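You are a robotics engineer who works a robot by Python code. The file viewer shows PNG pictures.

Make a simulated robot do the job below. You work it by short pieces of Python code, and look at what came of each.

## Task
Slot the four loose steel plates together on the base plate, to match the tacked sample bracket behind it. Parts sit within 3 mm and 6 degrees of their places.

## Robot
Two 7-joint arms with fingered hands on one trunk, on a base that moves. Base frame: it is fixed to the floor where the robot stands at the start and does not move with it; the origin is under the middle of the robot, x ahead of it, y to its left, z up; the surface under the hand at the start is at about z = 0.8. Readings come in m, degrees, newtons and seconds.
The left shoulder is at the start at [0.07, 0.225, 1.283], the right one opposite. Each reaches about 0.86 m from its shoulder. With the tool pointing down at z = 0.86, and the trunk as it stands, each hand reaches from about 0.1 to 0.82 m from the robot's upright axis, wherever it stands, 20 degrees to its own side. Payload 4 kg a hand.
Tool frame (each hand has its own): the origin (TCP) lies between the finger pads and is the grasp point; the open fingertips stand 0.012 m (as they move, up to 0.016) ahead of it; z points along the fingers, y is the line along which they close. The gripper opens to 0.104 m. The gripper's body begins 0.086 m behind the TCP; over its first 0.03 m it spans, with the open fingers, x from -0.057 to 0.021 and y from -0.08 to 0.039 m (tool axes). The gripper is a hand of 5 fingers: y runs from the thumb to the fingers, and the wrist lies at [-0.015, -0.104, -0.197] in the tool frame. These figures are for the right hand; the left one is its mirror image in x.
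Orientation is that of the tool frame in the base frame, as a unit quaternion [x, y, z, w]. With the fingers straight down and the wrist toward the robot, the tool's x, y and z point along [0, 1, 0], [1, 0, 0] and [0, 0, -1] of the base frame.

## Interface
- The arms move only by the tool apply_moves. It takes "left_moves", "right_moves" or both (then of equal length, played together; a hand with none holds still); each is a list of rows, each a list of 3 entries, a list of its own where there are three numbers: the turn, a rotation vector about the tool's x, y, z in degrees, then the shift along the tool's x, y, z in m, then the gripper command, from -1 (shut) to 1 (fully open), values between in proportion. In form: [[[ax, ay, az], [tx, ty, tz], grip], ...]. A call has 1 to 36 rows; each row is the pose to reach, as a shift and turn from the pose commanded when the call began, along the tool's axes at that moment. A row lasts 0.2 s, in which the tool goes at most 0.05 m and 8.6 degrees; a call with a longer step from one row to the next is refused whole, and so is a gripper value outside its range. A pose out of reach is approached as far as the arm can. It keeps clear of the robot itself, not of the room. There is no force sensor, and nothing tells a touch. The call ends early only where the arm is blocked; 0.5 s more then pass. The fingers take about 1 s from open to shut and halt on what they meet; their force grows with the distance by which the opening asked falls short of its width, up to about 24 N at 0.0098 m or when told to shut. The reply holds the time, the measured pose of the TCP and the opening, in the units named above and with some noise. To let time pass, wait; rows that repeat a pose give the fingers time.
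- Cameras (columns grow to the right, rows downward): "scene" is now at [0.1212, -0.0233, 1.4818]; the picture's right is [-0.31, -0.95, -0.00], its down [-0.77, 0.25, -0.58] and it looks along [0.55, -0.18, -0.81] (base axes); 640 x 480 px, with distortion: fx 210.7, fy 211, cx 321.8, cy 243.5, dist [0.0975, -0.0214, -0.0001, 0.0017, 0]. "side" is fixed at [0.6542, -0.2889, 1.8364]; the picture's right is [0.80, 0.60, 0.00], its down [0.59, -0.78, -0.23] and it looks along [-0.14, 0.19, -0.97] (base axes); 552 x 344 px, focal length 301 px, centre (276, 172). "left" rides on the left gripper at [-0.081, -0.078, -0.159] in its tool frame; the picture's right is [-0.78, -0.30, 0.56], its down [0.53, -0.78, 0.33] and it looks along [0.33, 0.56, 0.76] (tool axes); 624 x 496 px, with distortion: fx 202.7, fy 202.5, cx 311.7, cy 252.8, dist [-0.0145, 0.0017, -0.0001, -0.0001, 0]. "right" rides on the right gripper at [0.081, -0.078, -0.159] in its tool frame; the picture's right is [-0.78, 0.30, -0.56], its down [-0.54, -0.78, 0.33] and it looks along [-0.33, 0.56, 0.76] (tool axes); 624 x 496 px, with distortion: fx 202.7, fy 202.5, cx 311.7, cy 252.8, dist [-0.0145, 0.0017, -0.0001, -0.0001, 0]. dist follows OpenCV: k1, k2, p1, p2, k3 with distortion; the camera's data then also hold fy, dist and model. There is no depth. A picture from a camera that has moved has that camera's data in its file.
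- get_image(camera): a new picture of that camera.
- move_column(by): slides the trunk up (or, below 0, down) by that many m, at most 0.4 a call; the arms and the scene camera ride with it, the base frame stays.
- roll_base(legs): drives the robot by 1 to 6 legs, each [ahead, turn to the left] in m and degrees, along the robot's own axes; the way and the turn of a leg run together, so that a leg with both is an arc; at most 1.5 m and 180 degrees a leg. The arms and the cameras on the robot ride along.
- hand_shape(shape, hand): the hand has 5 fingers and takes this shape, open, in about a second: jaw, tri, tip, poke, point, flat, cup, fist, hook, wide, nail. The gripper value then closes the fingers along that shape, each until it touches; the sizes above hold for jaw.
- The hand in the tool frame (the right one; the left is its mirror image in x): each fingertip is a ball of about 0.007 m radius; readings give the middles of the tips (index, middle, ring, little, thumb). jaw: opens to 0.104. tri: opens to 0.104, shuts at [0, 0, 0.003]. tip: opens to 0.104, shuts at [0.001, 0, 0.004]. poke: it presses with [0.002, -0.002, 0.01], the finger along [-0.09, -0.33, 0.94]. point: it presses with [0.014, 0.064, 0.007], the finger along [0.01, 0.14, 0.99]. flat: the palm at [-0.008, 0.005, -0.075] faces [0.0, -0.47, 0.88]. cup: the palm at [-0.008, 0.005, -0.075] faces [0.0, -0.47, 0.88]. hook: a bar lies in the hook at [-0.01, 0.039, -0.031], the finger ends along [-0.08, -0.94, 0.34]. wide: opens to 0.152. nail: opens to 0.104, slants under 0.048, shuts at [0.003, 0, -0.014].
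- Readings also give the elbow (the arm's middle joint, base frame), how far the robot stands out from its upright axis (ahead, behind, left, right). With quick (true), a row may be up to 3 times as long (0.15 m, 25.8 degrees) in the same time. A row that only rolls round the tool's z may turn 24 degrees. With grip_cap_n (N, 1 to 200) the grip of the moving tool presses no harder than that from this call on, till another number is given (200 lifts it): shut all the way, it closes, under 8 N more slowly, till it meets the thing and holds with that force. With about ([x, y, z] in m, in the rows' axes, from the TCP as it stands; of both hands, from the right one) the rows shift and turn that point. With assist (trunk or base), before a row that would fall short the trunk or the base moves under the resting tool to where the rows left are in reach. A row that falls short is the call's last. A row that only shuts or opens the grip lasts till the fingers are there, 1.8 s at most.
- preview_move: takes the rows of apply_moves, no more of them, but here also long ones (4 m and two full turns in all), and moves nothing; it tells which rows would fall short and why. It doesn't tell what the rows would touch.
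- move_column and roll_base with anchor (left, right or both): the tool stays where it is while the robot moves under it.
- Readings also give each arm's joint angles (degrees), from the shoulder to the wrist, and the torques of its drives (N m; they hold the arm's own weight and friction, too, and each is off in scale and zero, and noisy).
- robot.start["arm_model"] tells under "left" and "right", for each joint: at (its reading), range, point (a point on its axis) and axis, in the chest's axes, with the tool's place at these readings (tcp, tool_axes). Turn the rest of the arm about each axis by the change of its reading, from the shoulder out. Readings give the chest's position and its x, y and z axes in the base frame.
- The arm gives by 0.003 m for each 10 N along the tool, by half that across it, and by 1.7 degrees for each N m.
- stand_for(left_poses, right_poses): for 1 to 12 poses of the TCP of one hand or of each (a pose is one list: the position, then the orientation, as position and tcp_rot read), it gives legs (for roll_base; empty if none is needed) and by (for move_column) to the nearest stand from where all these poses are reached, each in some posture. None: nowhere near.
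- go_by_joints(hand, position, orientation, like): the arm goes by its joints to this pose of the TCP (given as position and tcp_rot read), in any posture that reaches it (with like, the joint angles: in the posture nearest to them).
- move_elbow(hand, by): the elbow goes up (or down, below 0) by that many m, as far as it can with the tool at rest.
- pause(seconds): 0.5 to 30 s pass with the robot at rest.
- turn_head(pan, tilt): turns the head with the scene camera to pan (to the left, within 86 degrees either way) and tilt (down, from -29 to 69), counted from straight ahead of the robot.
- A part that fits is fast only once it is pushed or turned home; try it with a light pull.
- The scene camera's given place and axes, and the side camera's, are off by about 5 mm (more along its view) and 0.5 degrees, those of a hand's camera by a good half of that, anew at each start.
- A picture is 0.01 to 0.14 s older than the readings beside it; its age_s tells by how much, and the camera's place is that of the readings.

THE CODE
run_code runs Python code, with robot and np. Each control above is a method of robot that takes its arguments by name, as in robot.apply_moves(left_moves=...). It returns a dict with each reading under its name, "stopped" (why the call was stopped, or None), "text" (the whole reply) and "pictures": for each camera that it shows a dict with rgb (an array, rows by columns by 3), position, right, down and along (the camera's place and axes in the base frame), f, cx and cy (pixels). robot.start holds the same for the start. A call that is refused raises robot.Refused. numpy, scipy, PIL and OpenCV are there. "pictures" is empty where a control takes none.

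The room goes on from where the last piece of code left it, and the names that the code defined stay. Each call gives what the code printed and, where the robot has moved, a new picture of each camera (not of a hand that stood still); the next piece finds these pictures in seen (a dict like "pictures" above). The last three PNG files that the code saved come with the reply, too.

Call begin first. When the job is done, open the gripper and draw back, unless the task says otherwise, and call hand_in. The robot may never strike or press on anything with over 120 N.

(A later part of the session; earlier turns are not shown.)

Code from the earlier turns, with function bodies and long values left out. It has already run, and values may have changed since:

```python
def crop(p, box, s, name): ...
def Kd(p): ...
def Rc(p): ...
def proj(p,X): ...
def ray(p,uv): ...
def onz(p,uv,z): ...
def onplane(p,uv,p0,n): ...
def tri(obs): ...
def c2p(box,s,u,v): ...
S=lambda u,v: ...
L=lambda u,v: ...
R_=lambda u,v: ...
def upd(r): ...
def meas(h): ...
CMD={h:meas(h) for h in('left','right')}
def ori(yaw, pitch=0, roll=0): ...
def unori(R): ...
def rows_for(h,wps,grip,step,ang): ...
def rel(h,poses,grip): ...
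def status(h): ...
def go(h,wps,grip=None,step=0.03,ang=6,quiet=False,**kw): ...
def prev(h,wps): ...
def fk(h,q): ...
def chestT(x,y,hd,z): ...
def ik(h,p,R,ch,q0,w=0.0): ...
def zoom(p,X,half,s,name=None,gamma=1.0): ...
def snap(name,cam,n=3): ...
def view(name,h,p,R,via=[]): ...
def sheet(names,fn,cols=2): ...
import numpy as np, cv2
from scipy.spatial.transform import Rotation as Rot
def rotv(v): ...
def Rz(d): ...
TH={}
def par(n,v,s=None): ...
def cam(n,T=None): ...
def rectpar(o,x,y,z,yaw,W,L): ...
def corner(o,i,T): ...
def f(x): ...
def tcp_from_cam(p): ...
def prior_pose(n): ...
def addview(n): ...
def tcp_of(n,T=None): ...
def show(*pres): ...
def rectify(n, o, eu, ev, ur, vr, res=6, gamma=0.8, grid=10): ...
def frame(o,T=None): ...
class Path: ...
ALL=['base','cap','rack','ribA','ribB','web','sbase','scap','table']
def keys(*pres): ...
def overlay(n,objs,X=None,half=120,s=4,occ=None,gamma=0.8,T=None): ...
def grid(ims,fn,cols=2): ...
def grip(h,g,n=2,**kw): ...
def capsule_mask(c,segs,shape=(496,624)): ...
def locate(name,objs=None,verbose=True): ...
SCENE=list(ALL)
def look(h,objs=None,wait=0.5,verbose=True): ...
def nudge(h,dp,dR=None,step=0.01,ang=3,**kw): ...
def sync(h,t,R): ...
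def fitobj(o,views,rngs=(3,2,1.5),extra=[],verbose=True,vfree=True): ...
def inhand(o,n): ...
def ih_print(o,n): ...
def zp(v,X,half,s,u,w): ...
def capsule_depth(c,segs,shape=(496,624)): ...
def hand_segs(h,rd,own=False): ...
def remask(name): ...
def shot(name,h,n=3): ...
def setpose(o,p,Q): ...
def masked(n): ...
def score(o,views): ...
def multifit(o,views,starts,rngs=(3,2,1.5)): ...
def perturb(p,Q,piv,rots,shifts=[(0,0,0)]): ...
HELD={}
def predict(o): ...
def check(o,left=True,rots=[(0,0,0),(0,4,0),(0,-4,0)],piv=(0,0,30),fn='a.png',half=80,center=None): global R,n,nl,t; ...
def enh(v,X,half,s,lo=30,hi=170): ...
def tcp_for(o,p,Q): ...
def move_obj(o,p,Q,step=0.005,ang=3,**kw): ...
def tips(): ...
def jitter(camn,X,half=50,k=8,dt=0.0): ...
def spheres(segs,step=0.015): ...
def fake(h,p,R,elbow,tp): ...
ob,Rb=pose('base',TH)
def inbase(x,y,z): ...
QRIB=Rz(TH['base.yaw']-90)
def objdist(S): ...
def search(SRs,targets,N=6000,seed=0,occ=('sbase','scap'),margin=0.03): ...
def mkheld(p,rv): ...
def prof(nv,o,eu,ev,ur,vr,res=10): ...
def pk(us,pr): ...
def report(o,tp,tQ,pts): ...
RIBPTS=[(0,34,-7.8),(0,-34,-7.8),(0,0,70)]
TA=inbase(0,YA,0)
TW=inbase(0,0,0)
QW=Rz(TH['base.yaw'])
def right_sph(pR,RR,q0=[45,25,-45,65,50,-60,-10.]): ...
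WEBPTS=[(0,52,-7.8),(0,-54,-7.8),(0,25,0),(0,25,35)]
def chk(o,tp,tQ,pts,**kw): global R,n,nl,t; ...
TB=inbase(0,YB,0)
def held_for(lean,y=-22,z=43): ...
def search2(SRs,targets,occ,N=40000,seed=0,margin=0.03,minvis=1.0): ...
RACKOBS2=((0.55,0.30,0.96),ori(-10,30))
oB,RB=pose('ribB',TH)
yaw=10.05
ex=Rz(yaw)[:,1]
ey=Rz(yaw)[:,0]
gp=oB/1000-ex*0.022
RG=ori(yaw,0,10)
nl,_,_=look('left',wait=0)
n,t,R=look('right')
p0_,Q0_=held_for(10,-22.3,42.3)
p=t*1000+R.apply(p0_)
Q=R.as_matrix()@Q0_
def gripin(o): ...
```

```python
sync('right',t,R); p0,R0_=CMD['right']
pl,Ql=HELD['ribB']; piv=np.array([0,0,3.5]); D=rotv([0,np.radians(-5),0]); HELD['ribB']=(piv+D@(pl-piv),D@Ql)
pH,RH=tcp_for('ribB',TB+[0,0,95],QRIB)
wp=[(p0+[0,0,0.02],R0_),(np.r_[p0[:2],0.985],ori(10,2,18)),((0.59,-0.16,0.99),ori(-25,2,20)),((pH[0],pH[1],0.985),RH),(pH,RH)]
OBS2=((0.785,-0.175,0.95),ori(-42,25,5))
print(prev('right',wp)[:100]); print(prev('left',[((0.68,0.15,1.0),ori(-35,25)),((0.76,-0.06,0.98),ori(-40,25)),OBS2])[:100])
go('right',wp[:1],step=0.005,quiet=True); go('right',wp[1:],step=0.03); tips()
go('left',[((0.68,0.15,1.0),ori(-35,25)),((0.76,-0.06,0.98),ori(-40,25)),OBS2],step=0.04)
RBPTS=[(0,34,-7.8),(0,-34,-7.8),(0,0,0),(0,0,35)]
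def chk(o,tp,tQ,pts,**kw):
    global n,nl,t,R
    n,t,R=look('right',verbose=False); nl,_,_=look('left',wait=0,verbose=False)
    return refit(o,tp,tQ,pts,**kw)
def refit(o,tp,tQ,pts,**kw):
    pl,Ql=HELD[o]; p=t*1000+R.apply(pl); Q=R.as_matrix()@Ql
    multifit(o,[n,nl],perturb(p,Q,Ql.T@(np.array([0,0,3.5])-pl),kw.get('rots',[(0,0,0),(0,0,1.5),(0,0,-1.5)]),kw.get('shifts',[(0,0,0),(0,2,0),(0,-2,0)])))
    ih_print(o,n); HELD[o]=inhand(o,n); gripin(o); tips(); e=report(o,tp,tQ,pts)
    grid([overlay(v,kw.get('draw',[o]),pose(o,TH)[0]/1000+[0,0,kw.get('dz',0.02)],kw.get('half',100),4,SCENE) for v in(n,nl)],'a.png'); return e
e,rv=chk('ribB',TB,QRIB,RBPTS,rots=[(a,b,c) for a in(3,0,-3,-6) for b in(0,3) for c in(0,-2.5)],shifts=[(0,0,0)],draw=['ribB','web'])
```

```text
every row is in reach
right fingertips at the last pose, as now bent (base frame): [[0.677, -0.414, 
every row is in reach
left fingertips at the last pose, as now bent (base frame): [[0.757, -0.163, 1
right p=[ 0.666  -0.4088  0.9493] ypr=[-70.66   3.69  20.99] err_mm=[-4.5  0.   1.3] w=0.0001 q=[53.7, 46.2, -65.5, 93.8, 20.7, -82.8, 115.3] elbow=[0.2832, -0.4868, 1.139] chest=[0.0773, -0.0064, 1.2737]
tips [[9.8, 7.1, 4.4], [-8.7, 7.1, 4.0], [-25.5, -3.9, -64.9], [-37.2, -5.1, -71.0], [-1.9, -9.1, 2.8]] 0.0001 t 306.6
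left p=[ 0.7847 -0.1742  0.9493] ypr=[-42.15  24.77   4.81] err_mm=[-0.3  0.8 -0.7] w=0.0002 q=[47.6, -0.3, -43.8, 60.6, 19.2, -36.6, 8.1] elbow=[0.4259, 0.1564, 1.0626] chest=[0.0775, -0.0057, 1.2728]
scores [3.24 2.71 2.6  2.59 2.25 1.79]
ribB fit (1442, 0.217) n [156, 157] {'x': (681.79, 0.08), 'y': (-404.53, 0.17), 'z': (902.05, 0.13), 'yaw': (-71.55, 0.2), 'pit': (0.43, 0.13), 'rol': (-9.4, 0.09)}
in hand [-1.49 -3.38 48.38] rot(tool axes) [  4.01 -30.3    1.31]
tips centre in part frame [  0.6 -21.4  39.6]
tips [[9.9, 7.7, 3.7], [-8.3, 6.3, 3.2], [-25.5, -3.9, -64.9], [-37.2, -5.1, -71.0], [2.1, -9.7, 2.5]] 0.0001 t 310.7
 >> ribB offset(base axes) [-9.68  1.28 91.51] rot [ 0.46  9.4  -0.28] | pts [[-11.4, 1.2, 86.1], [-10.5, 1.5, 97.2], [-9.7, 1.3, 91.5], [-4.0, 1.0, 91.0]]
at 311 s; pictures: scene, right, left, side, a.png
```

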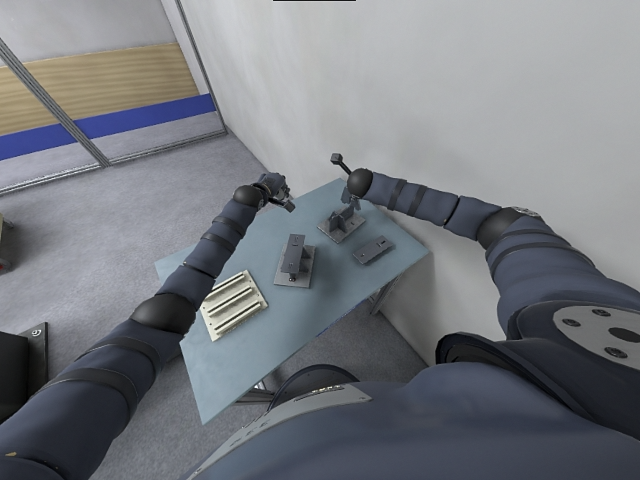

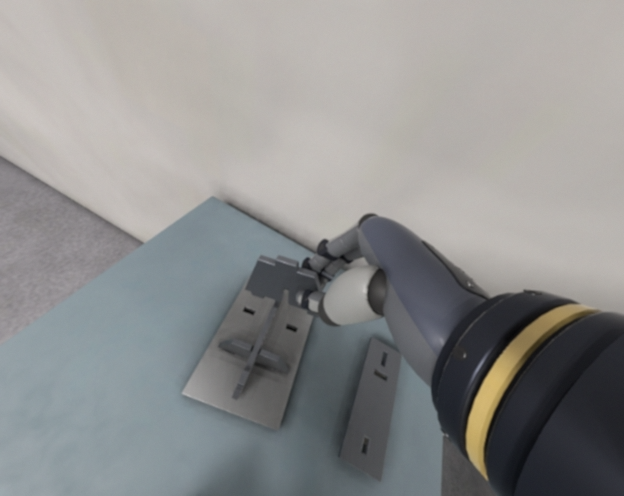

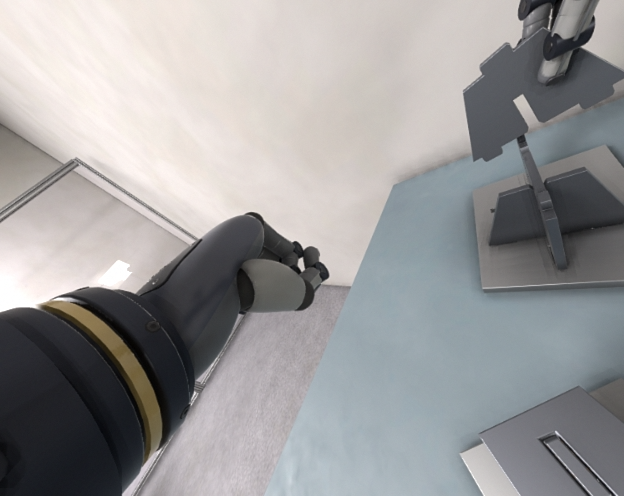

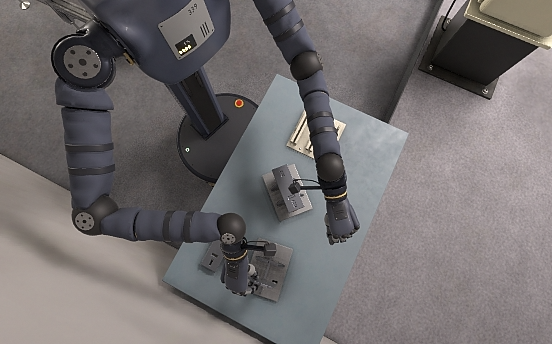

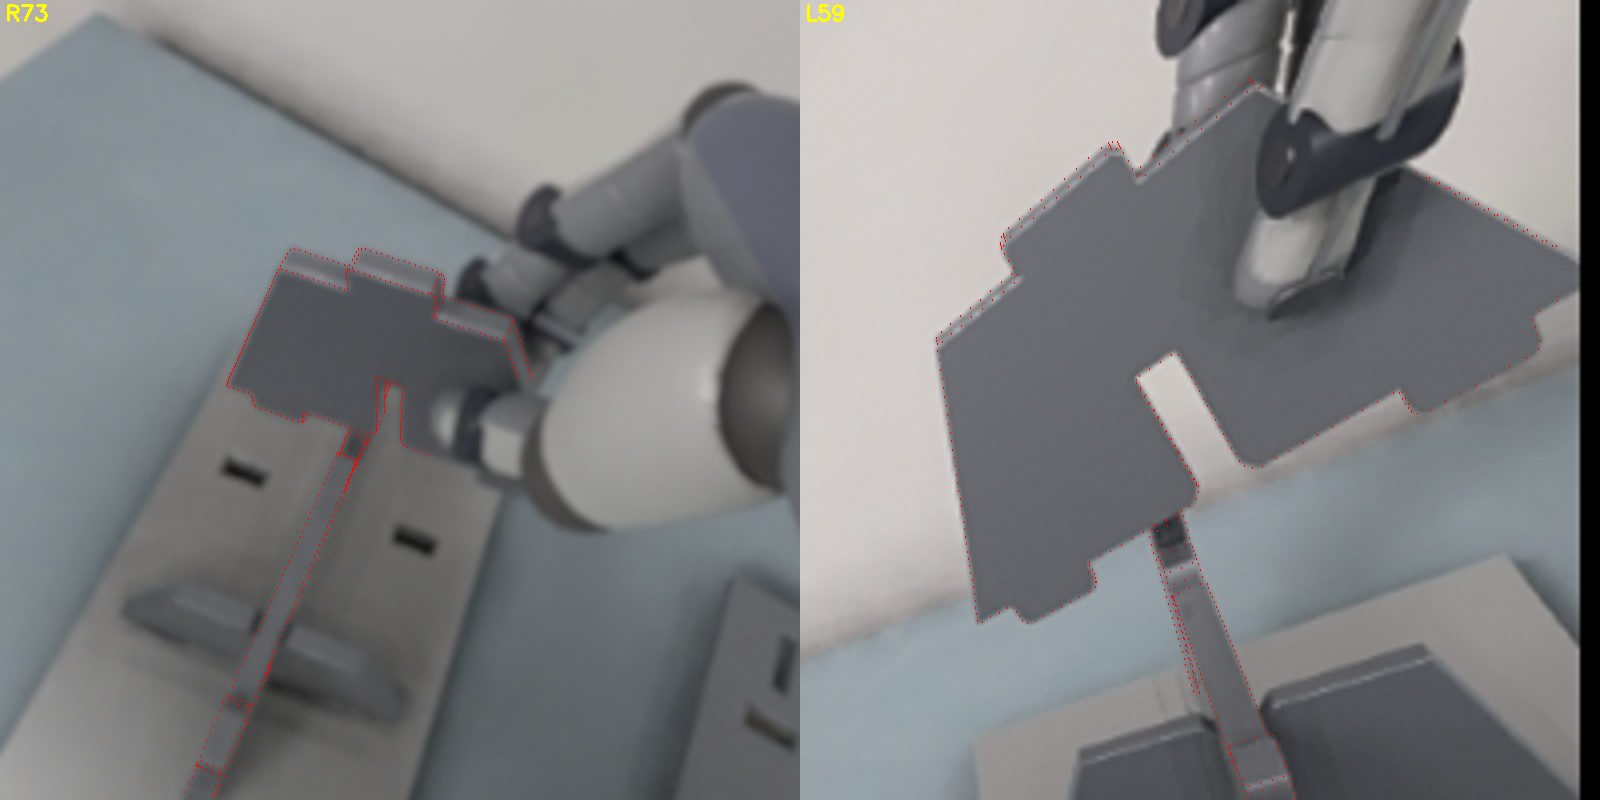

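```python
def creep(o,deg):
    pl,Ql=HELD[o]; piv=np.array([0,0,3.5]); D=rotv([0,np.radians(deg),0]); HELD[o]=(piv+D@(pl-piv),D@Ql)
sync('right',t,R); creep('ribB',-0.7)
go('right',[tcp_for('ribB',TB+[0,0,88],QRIB),tcp_for('ribB',TB+[0,0,75],QRIB)],step=0.005,ang=4,grip_cap_n=12)
RR_=dict(rots=[(a,b,c) for a in(1,-1.5) for b in(0,) for c in(0,-2,2)],shifts=[(0,0,0),(0,1.5,0)],draw=['ribB','web'])
e,rv=chk('ribB',TB,QRIB,RBPTS,**RR_)
```

```text
right p=[ 0.6701 -0.4086  0.926 ] ypr=[-70.85   4.2   31.2 ] err_mm=[ 0.5  1.8 -2.2] w=0.0003 q=[47.0, 48.4, -64.4, 95.3, 11.8, -72.8, 125.1] elbow=[0.2552, -0.5, 1.1195] chest=[0.0777, -0.0058, 1.2722]
scores [3.48 3.48 3.47 3.47 3.47 3.46]
ribB fit (1524, 0.218) n [161, 199] {'x': (691.12, 0.08), 'y': (-403.18, 0.16), 'z': (883.05, 0.12), 'yaw': (-72.1, 0.19), 'pit': (0.27, 0.13), 'rol': (-1.64, 0.08)}
in hand [-3.97 -3.   48.67] rot(tool axes) [  4.11 -32.79   2.41]
tips centre in part frame [  0.2 -21.1  40.2]
tips [[8.0, 8.4, 3.6], [-8.9, 7.0, 3.9], [-25.5, -3.9, -64.9], [-37.2, -5.1, -71.0], [0.5, -8.5, 3.2]] 0.0003 t 312.8
 >> ribB offset(base axes) [-0.41 -0.45 72.51] rot [ 0.28  1.64 -0.86] | pts [[-0.7, -0.9, 71.5], [-0.6, 0.1, 73.5], [-0.4, -0.5, 72.5], [0.6, -0.6, 72.5]]
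at 313 s; pictures: scene, right, side, a.png
```

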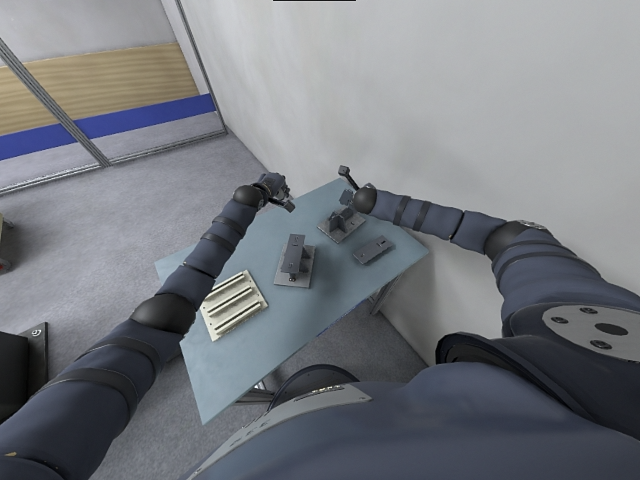

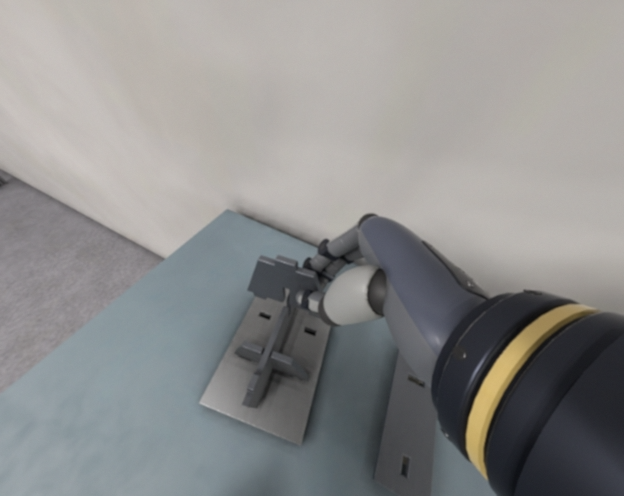

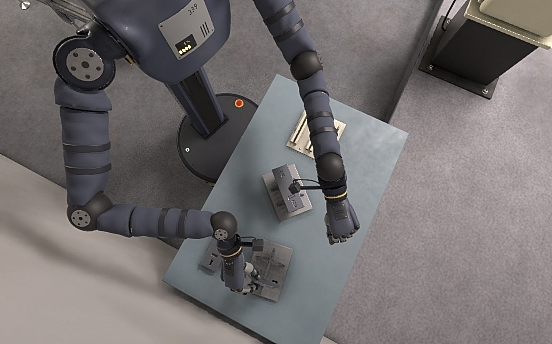

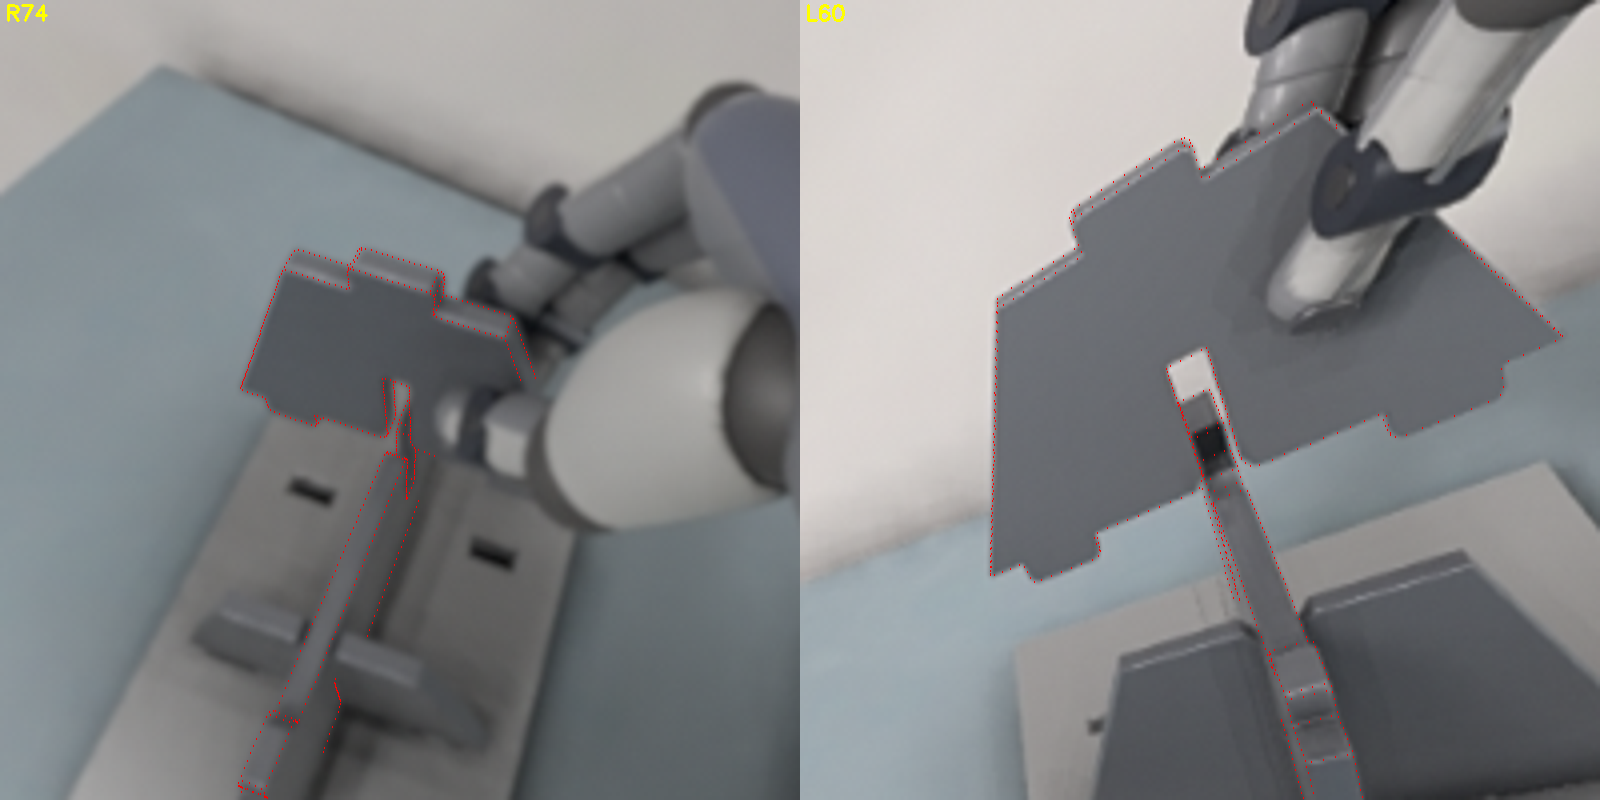

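```python
sync('right',t,R)
creep('ribB',-0.3); w1=tcp_for('ribB',TB+[0,0,69],QRIB)
creep('ribB',-1.0); w2=tcp_for('ribB',TB+[0,0,42],QRIB)
go('right',[w1,w2],step=0.0055,ang=3)
e,rv=chk('ribB',TB,QRIB,RBPTS,**RR_)
```

```text
right p=[ 0.6687 -0.4087  0.8965] ypr=[-70.14   4.29  33.94] err_mm=[-0.8  1.4  0.8] w=0.0004 q=[44.2, 48.1, -66.3, 92.9, 7.1, -67.0, 130.5] elbow=[0.2517, -0.4904, 1.1096] chest=[0.0778, -0.0057, 1.2718]
scores [3. 3. 3. 3. 3. 3.]
ribB fit (1465, 0.186) n [158, 153] {'x': (690.7, 0.08), 'y': (-402.03, 0.15), 'z': (853.13, 0.13), 'yaw': (-69.4, 0.19), 'pit': (-0.6, 0.12), 'rol': (-0.08, 0.09)}
in hand [-5.15 -2.97 48.25] rot(tool axes) [  3.81 -33.96   0.27]
tips centre in part frame [  0.1 -20.8  40.1]
tips [[8.0, 8.4, 3.6], [-8.2, 6.6, 3.7], [-25.5, -3.9, -64.9], [-37.2, -5.1, -71.0], [-0.3, -8.1, 2.2]] 0.0004 t 314.8
 >> ribB offset(base axes) [-0.44  0.78 42.59] rot [-0.6   0.07  1.83] | pts [[-0.5, 1.8, 42.5], [-0.4, -0.4, 42.6], [-0.4, 0.8, 42.6], [-0.4, 1.1, 42.6]]
at 315 s; pictures: scene, right, side, a.png
```

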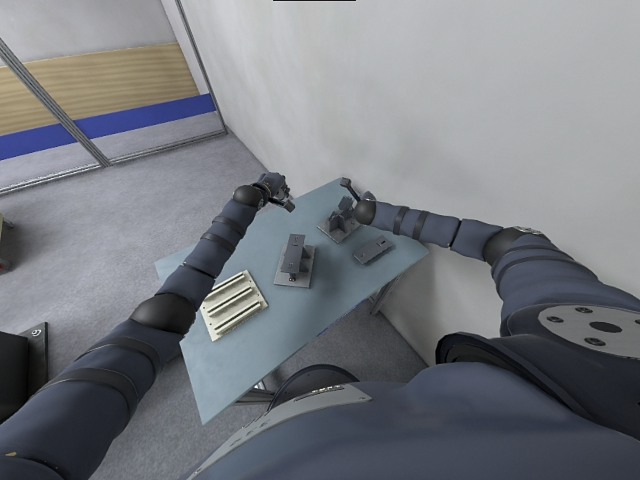

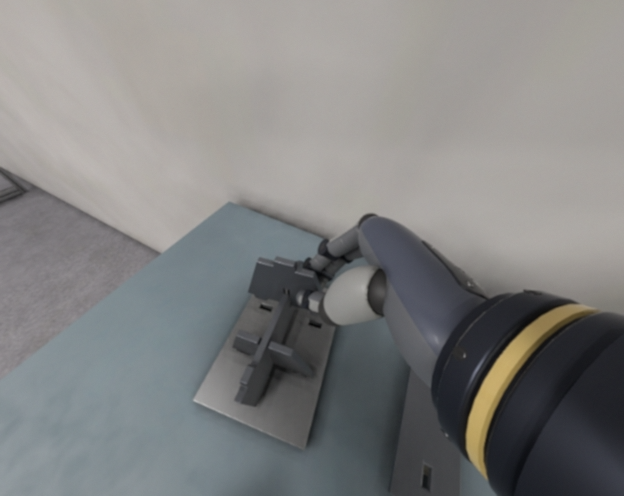

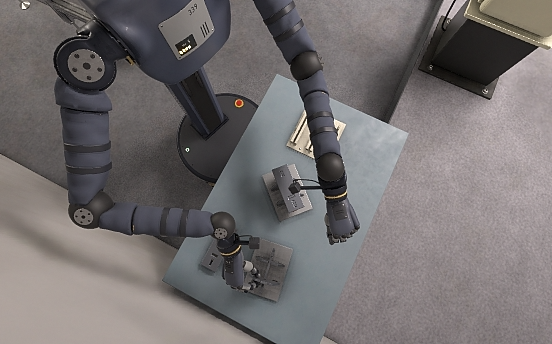

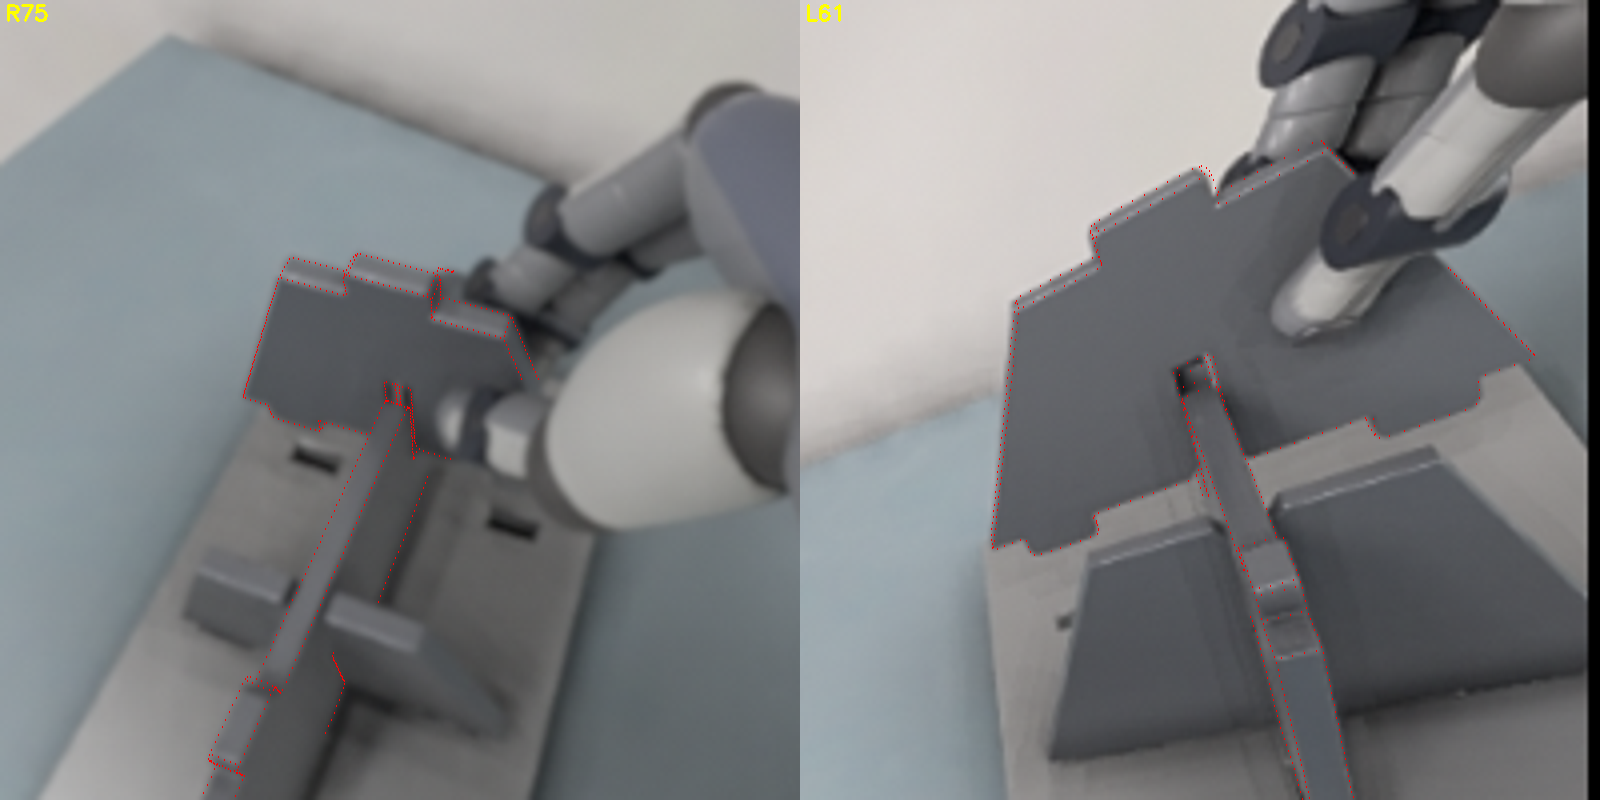

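```python
sync('right',t,R); Qy=Rz(0.4)@QRIB
creep('ribB',-0.3); w1=tcp_for('ribB',TB+[0,0,39],Qy)
creep('ribB',-0.5); w2=tcp_for('ribB',TB+[0,0,25],Qy)
go('right',[w1,w2],step=0.003,ang=2)
e,rv=chk('ribB',TB,QRIB,RBPTS,**RR_)
```

```text
right p=[ 0.6692 -0.4099  0.8783] ypr=[-71.62   3.64  34.89] err_mm=[-0.6  0.1 -0.2] w=0.0004 q=[42.3, 46.8, -66.0, 90.4, 4.9, -65.5, 133.1] elbow=[0.2515, -0.4866, 1.0987] chest=[0.0778, -0.0057, 1.2718]
scores [2.73 2.73 2.73 2.73 2.73 2.73]
ribB fit (1471, 0.185) n [141, 107] {'x': (691.0, 0.12), 'y': (-403.19, 0.23), 'z': (834.55, 0.15), 'yaw': (-70.81, 0.21), 'pit': (-0.43, 0.2), 'rol': (0.2, 0.11)}
in hand [-5.73 -2.54 48.23] rot(tool axes) [  3.33 -34.67   0.14]
tips centre in part frame [  0.  -20.8  40.1]
tips [[8.0, 8.4, 3.6], [-8.2, 6.6, 3.7], [-25.5, -3.9, -64.9], [-37.2, -5.1, -71.0], [-0.3, -8.1, 2.2]] 0.0004 t 317.0
 >> ribB offset(base axes) [-0.53 -0.42 24.01] rot [-0.43 -0.2   0.43] | pts [[-0.5, -0.2, 24.1], [-0.5, -0.7, 23.9], [-0.5, -0.4, 24.0], [-0.7, -0.2, 24.0]]
at 317 s; pictures: scene, right, side, a.png
```

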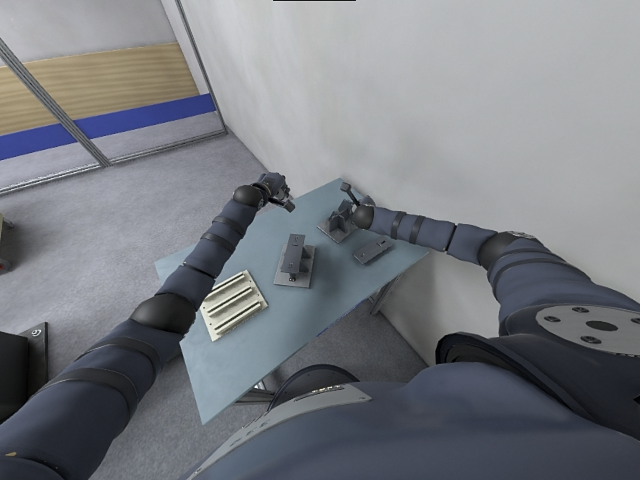

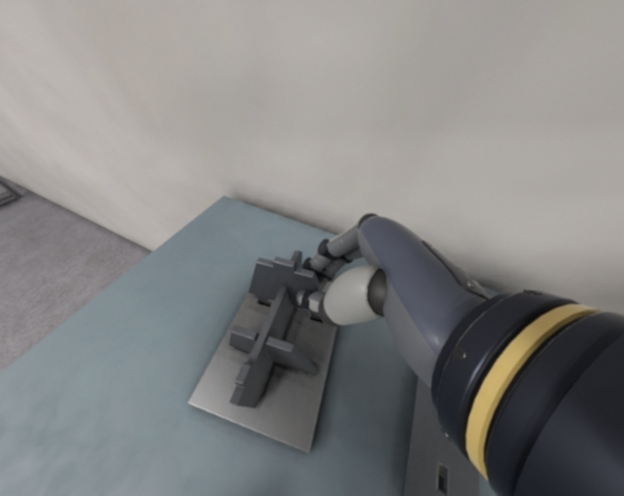

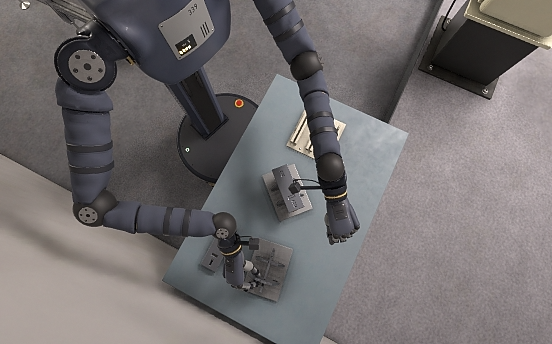

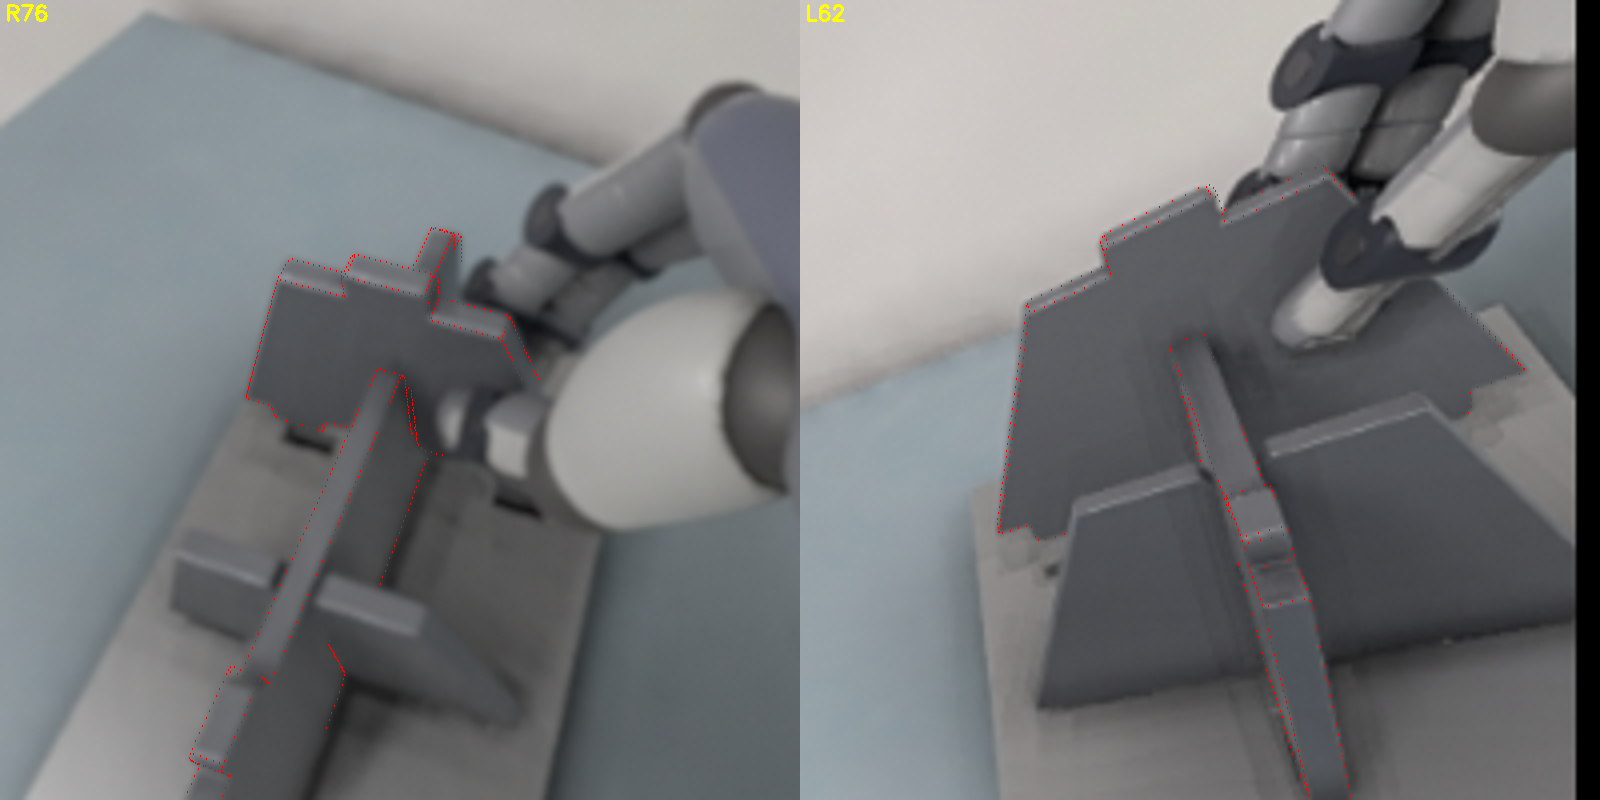

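```python
nudge('right',Rb@np.array([0.0005,0.0003,-0.013]),dR=Rot.from_euler('z',-0.3,degrees=True),step=0.003)
e,rv=chk('ribB',TB,QRIB,RBPTS,**RR_)
```

```text
right p=[ 0.6701 -0.4105  0.8639] ypr=[-71.62   3.64  34.89] err_mm=[-0.1 -1.  -1.6] w=0.0004 q=[41.4, 45.7, -66.1, 88.3, 3.6, -64.1, 133.8] elbow=[0.2492, -0.4805, 1.094] chest=[0.0777, -0.0057, 1.2718]
scores [2.5 2.5 2.5 2.5 2.5 2.5]
ribB fit (1526, 0.193) n [127, 98] {'x': (690.87, 0.14), 'y': (-402.94, 0.26), 'z': (820.74, 0.16), 'yaw': (-70.68, 0.24), 'pit': (-0.4, 0.22), 'rol': (-0.79, 0.11)}
in hand [-6.62 -2.58 48.2 ] rot(tool axes) [  3.41 -35.66  -0.02]
tips centre in part frame [ -0.  -20.7  40.2]
tips [[8.0, 8.4, 3.6], [-8.2, 6.6, 3.7], [-25.5, -3.9, -64.9], [-37.2, -5.1, -71.0], [-0.3, -8.1, 2.2]] 0.0004 t 319.0
 >> ribB offset(base axes) [-0.58 -0.14 10.2 ] rot [-0.4   0.79  0.56] | pts [[-0.7, 0.1, 9.7], [-0.7, -0.5, 10.7], [-0.6, -0.1, 10.2], [-0.1, 0.1, 10.2]]
at 319 s; pictures: scene, right, side, a.png
```

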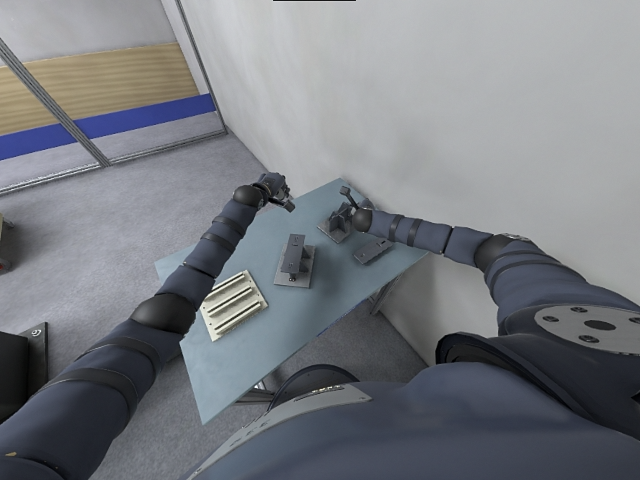

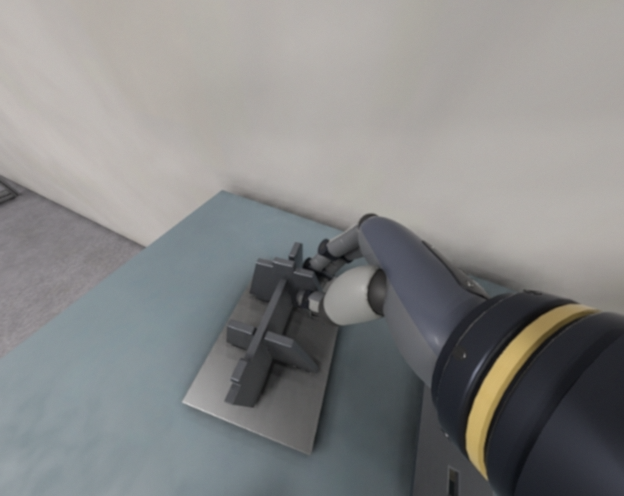

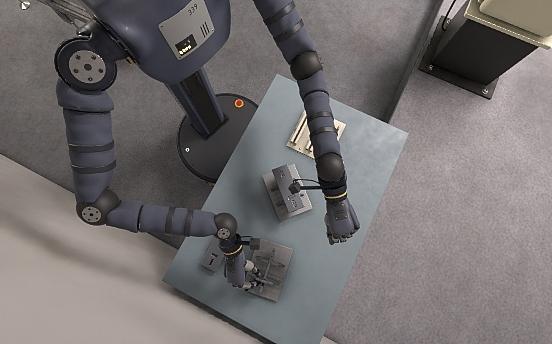

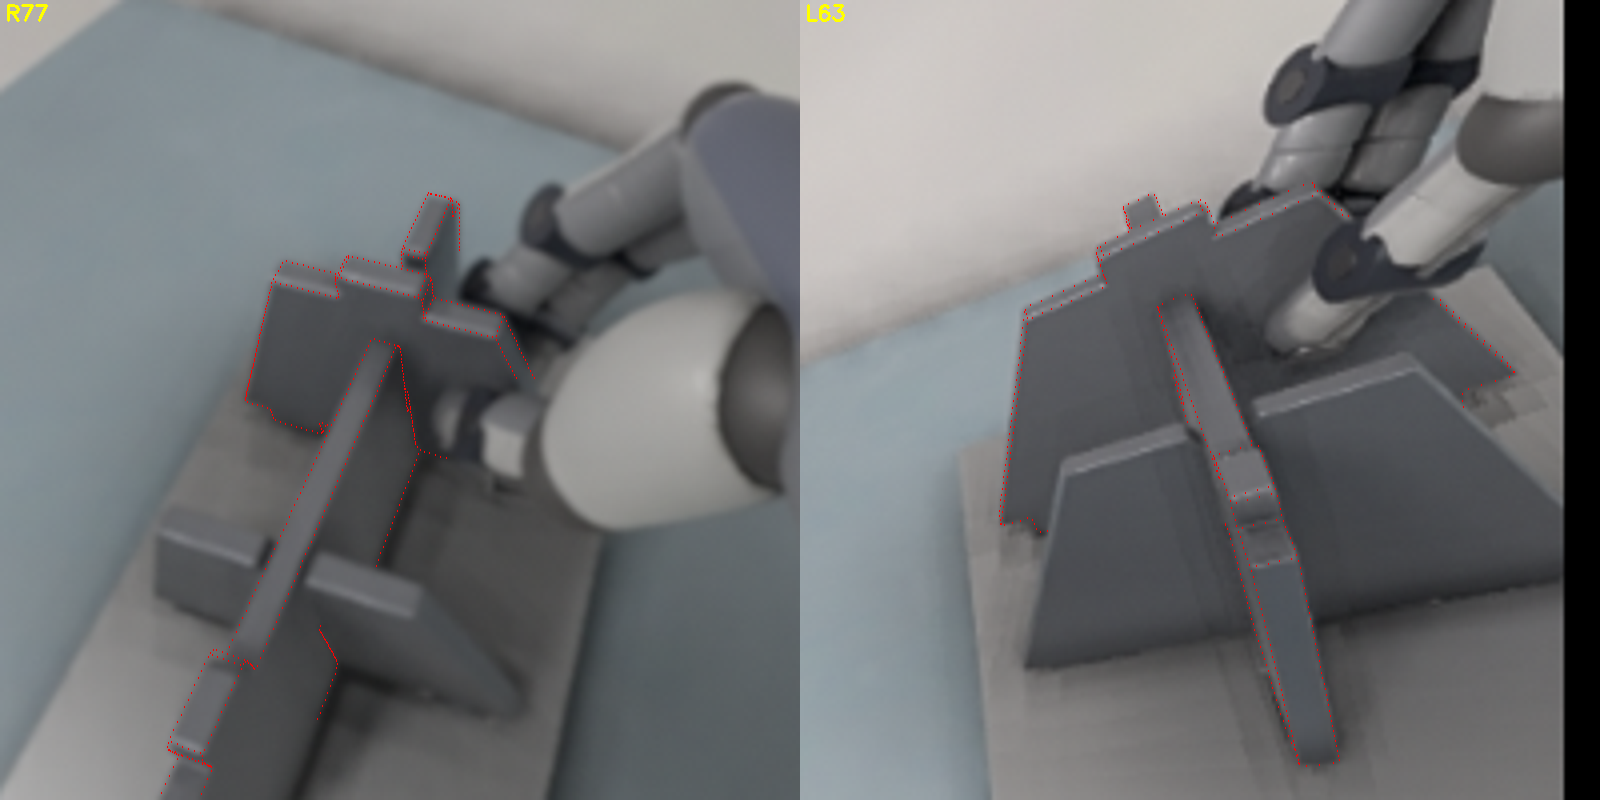

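```python
sync('right',t,R); Qy=Rz(0.15)@QRIB
creep('ribB',-0.2); w1=tcp_for('ribB',TB+[0,0,8.5],Qy)
creep('ribB',-0.2); w2=tcp_for('ribB',TB+[0,0,0],Qy)
go('right',[w1,w2],step=0.0017,ang=2)
e,rv=chk('ribB',TB,QRIB,RBPTS,**RR_)
```

```text
right p=[ 0.67   -0.411   0.8549] ypr=[-72.18   3.52  35.99] err_mm=[ 0.3 -1.2  1.3] w=0.0003 q=[40.0, 45.0, -65.7, 87.0, 1.4, -62.8, 136.0] elbow=[0.249, -0.4803, 1.089] chest=[0.0777, -0.0057, 1.2718]
scores [2.6 2.6 2.6 2.6 2.6 2.6]
ribB fit (1598, 0.203) n [137, 96] {'x': (691.28, 0.15), 'y': (-403.14, 0.26), 'z': (811.13, 0.17), 'yaw': (-70.56, 0.24), 'pit': (-0.6, 0.23), 'rol': (0.23, 0.12)}
in hand [-6.57 -2.65 48.36] rot(tool axes) [  3.32 -35.77  -0.72]
tips centre in part frame [  0.  -20.9  40.3]
tips [[9.1, 8.3, 4.7], [-9.1, 6.6, 4.1], [-25.5, -3.9, -64.9], [-37.2, -5.1, -71.0], [-0.3, -8.1, 2.2]] 0.0003 t 321.2
 >> ribB offset(base axes) [-0.25 -0.46  0.59] rot [-0.6  -0.24  0.68] | pts [[-0.2, -0.1, 0.7], [-0.2, -0.9, 0.4], [-0.3, -0.5, 0.6], [-0.4, -0.1, 0.6]]
at 321 s; pictures: scene, right, side, a.png
```

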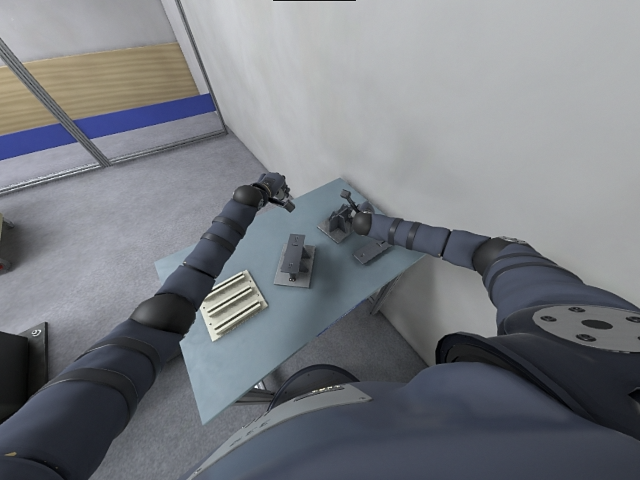

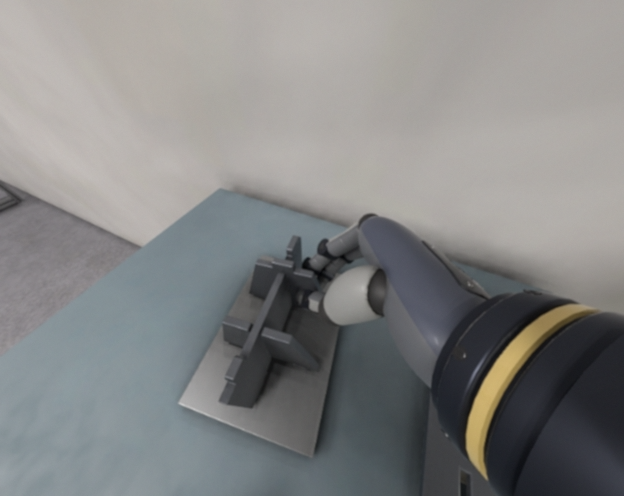

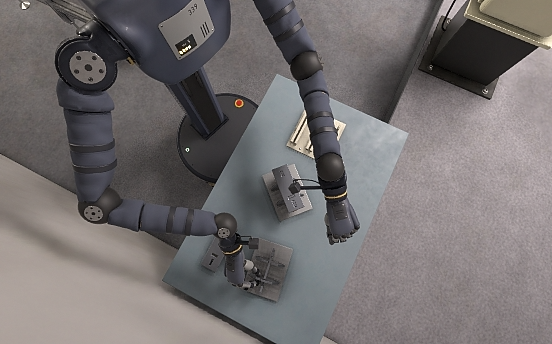

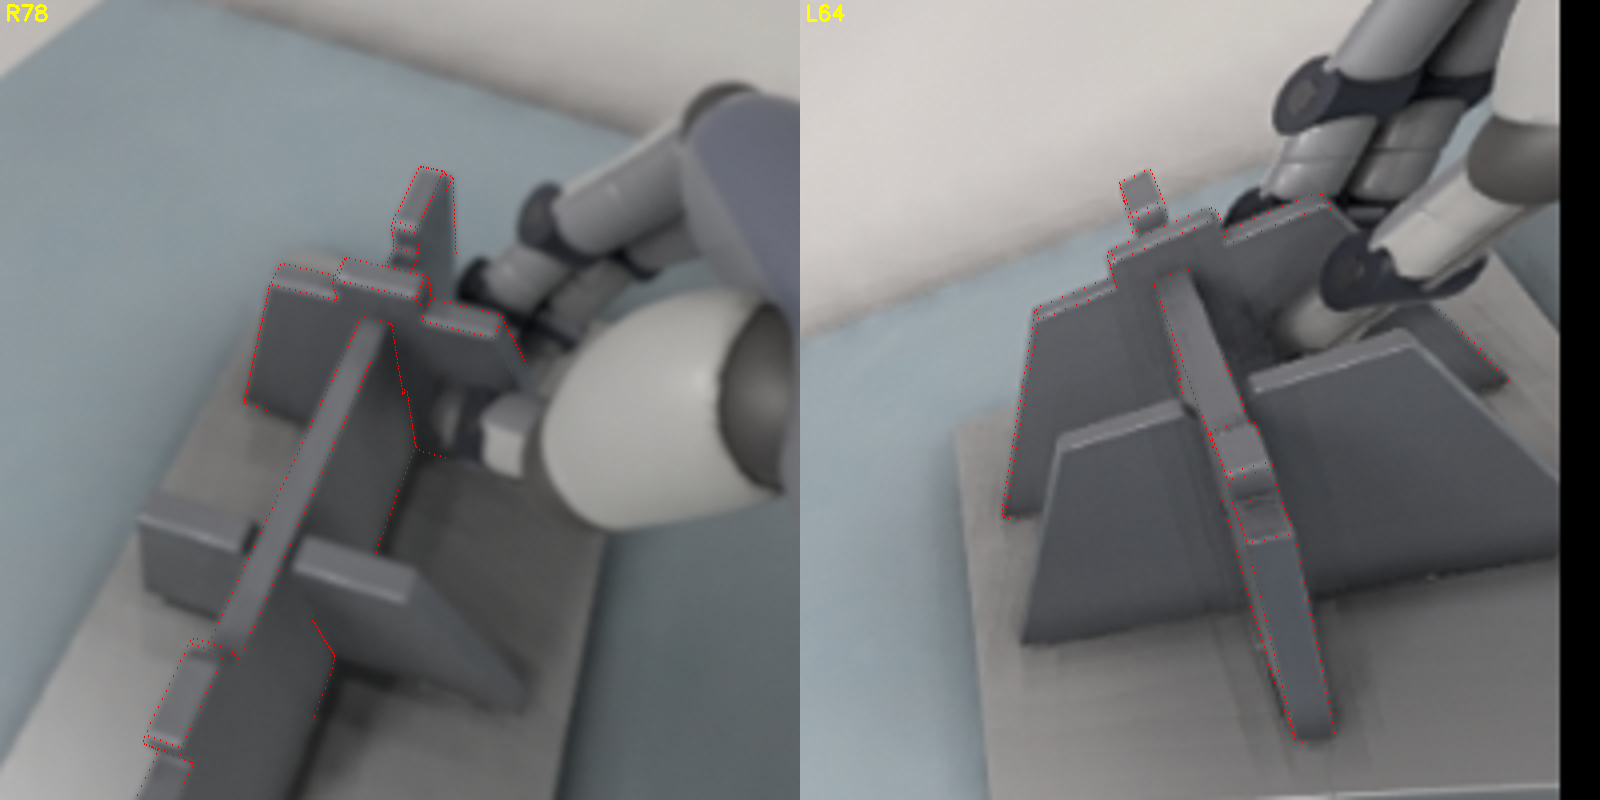

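```python
nudge('right',[0,0,-0.001],step=0.001)
grip('right',-0.8,2); grip('right',-0.6,2)
nudge('right',Rb@np.array([-0.035,0,0.06]),step=0.01)
go('right',[((0.645,-0.42,0.95),ori(-65,0,15))])
n,t,R=look('right'); nl,_,_=look('left',wait=0); VS=[n,nl]
STATIC=list(ALL)
go('right',[((0.69,-0.45,0.94),ori(5,15))]); n,t,R=look('right'); VS.append(n)
for o_,tp,tq,pts in[('ribB',TB,QRIB,RIBPTS),('web',TW,QW,WEBPTS),('ribA',TA,QRIB,RIBPTS)]:
    STATIC=[o for o in ALL if o!=o_]; fitobj(o_,VS,(2,1.5)); report(o_,tp,tq,pts)
grid([overlay(v,['web','ribA','ribB'],TW/1000+[0,0,0.04],100,3,SCENE) for v in VS],'a.png',3)
```

```text
right p=[ 0.6699 -0.4108  0.8548] ypr=[-72.18   3.52  35.99] err_mm=[ 0.2 -1.   2.2] w=0.0003 q=[40.0, 45.0, -65.7, 87.1, 1.4, -62.8, 136.0] elbow=[0.249, -0.4803, 1.089] chest=[0.0777, -0.0057, 1.2718]
grip -0.8 w 0.0075 [[8.5, 12.6, 3.7], [-8.8, 12.0, 3.3], [-24.3, -8.0, -55.3], [-35.7, -8.2, -61.9], [-0.1, -13.2, 3.4]] None
grip -0.6 w 0.0161 [[8.3, 16.6, 3.9], [-9.0, 17.3, 4.2], [-25.5, -7.2, -54.9], [-35.7, -8.2, -61.9], [-0.2, -18.9, 2.4]] None
right p=[ 0.6356 -0.4211  0.9138] ypr=[-72.14   3.44  36.15] err_mm=[-1.  -0.   1.2] w=0.0161 q=[40.3, 54.2, -63.4, 101.3, 6.5, -68.9, 134.1] elbow=[0.2189, -0.5086, 1.1221] chest=[0.0777, -0.0055, 1.2735]
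right p=[ 0.6447 -0.419   0.9496] ypr=[-65.17  -0.12  14.97] err_mm=[-0.3  1.  -0.4] w=0.0161 q=[55.3, 50.2, -65.2, 95.4, 29.4, -82.2, 106.1] elbow=[0.2715, -0.5014, 1.1513] chest=[0.0783, -0.0059, 1.2724]
R79 fit (507, 0.194) tcp [ 645.  -419.7  950.4] [-65.38  -0.12  15.08] vs prior [ 0.13 -0.01  0.34] [ 0.12  0.09 -0.04] vs cmd [0.  0.3 0.4]
L65 fit (463, 0.247) tcp [ 783.7 -174.4  950.2] [-42.09  24.78   4.67] vs prior [-0.2   0.69  0.22] [-0.04  0.07 -0.03] vs cmd [-1.3  0.6  0.2]
right p=[ 0.6902 -0.4504  0.9422] ypr=[ 5.06 15.06  0.07] err_mm=[ 0.2 -0.4  2.2] w=0.0161 q=[65.3, 59.0, -83.4, 80.4, 60.9, -22.9, 23.0] elbow=[0.25, -0.5301, 1.1969] chest=[0.0775, -0.0052, 1.2723]
R80 fit (543, 0.201) tcp [ 689.8 -450.8  942.1] [ 4.92 15.02  0.06] vs prior [ 0.33 -0.22  0.32] [0.06 0.03 0.03] vs cmd [-0.2 -0.8  2.1]
ribB fit (2159, 0.207) n [94, 105, 135] {'x': (691.41, 0.12), 'y': (-402.67, 0.19), 'z': (810.11, 0.14), 'yaw': (-71.12, 0.17), 'pit': (0.09, 0.18), 'rol': (-0.1, 0.12)}
 >> ribB offset(base axes) [ 0.03 -0.05 -0.43] rot [0.09 0.1  0.12] | pts [[0.0, 0.0, -0.5], [0.0, -0.1, -0.4], [0.2, -0.2, -0.4]]
web fit (2111, 0.192) n [131, 160, 185] {'x': (681.5, 0.09), 'y': (-374.38, 0.11), 'z': (810.06, 0.16), 'yaw': (18.86, 0.04), 'pit': (-0.01, 0.08), 'rol': (0.18, 0.11)}
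 >> web offset(base axes) [-0.25 -0.23 -0.49] rot [ 0.18 -0.01  0.1 ] | pts [[-0.3, -0.2, -0.3], [-0.2, -0.2, -0.7], [-0.3, -0.2, -0.4], [-0.3, -0.3, -0.4]]
ribA fit (2094, 0.172) n [108, 116, 117] {'x': (673.38, 0.12), 'y': (-350.29, 0.11), 'z': (810.44, 0.13), 'yaw': (-71.26, 0.11), 'pit': (0.22, 0.1), 'rol': (0.31, 0.16)}
 >> ribA offset(base axes) [-0.2   0.34 -0.1 ] rot [ 0.22 -0.31 -0.03] | pts [[-0.2, 0.4, 0.1], [-0.2, 0.4, -0.3], [-0.6, 0.1, -0.1]]
at 335 s; pictures: scene, right, side, a.png
```

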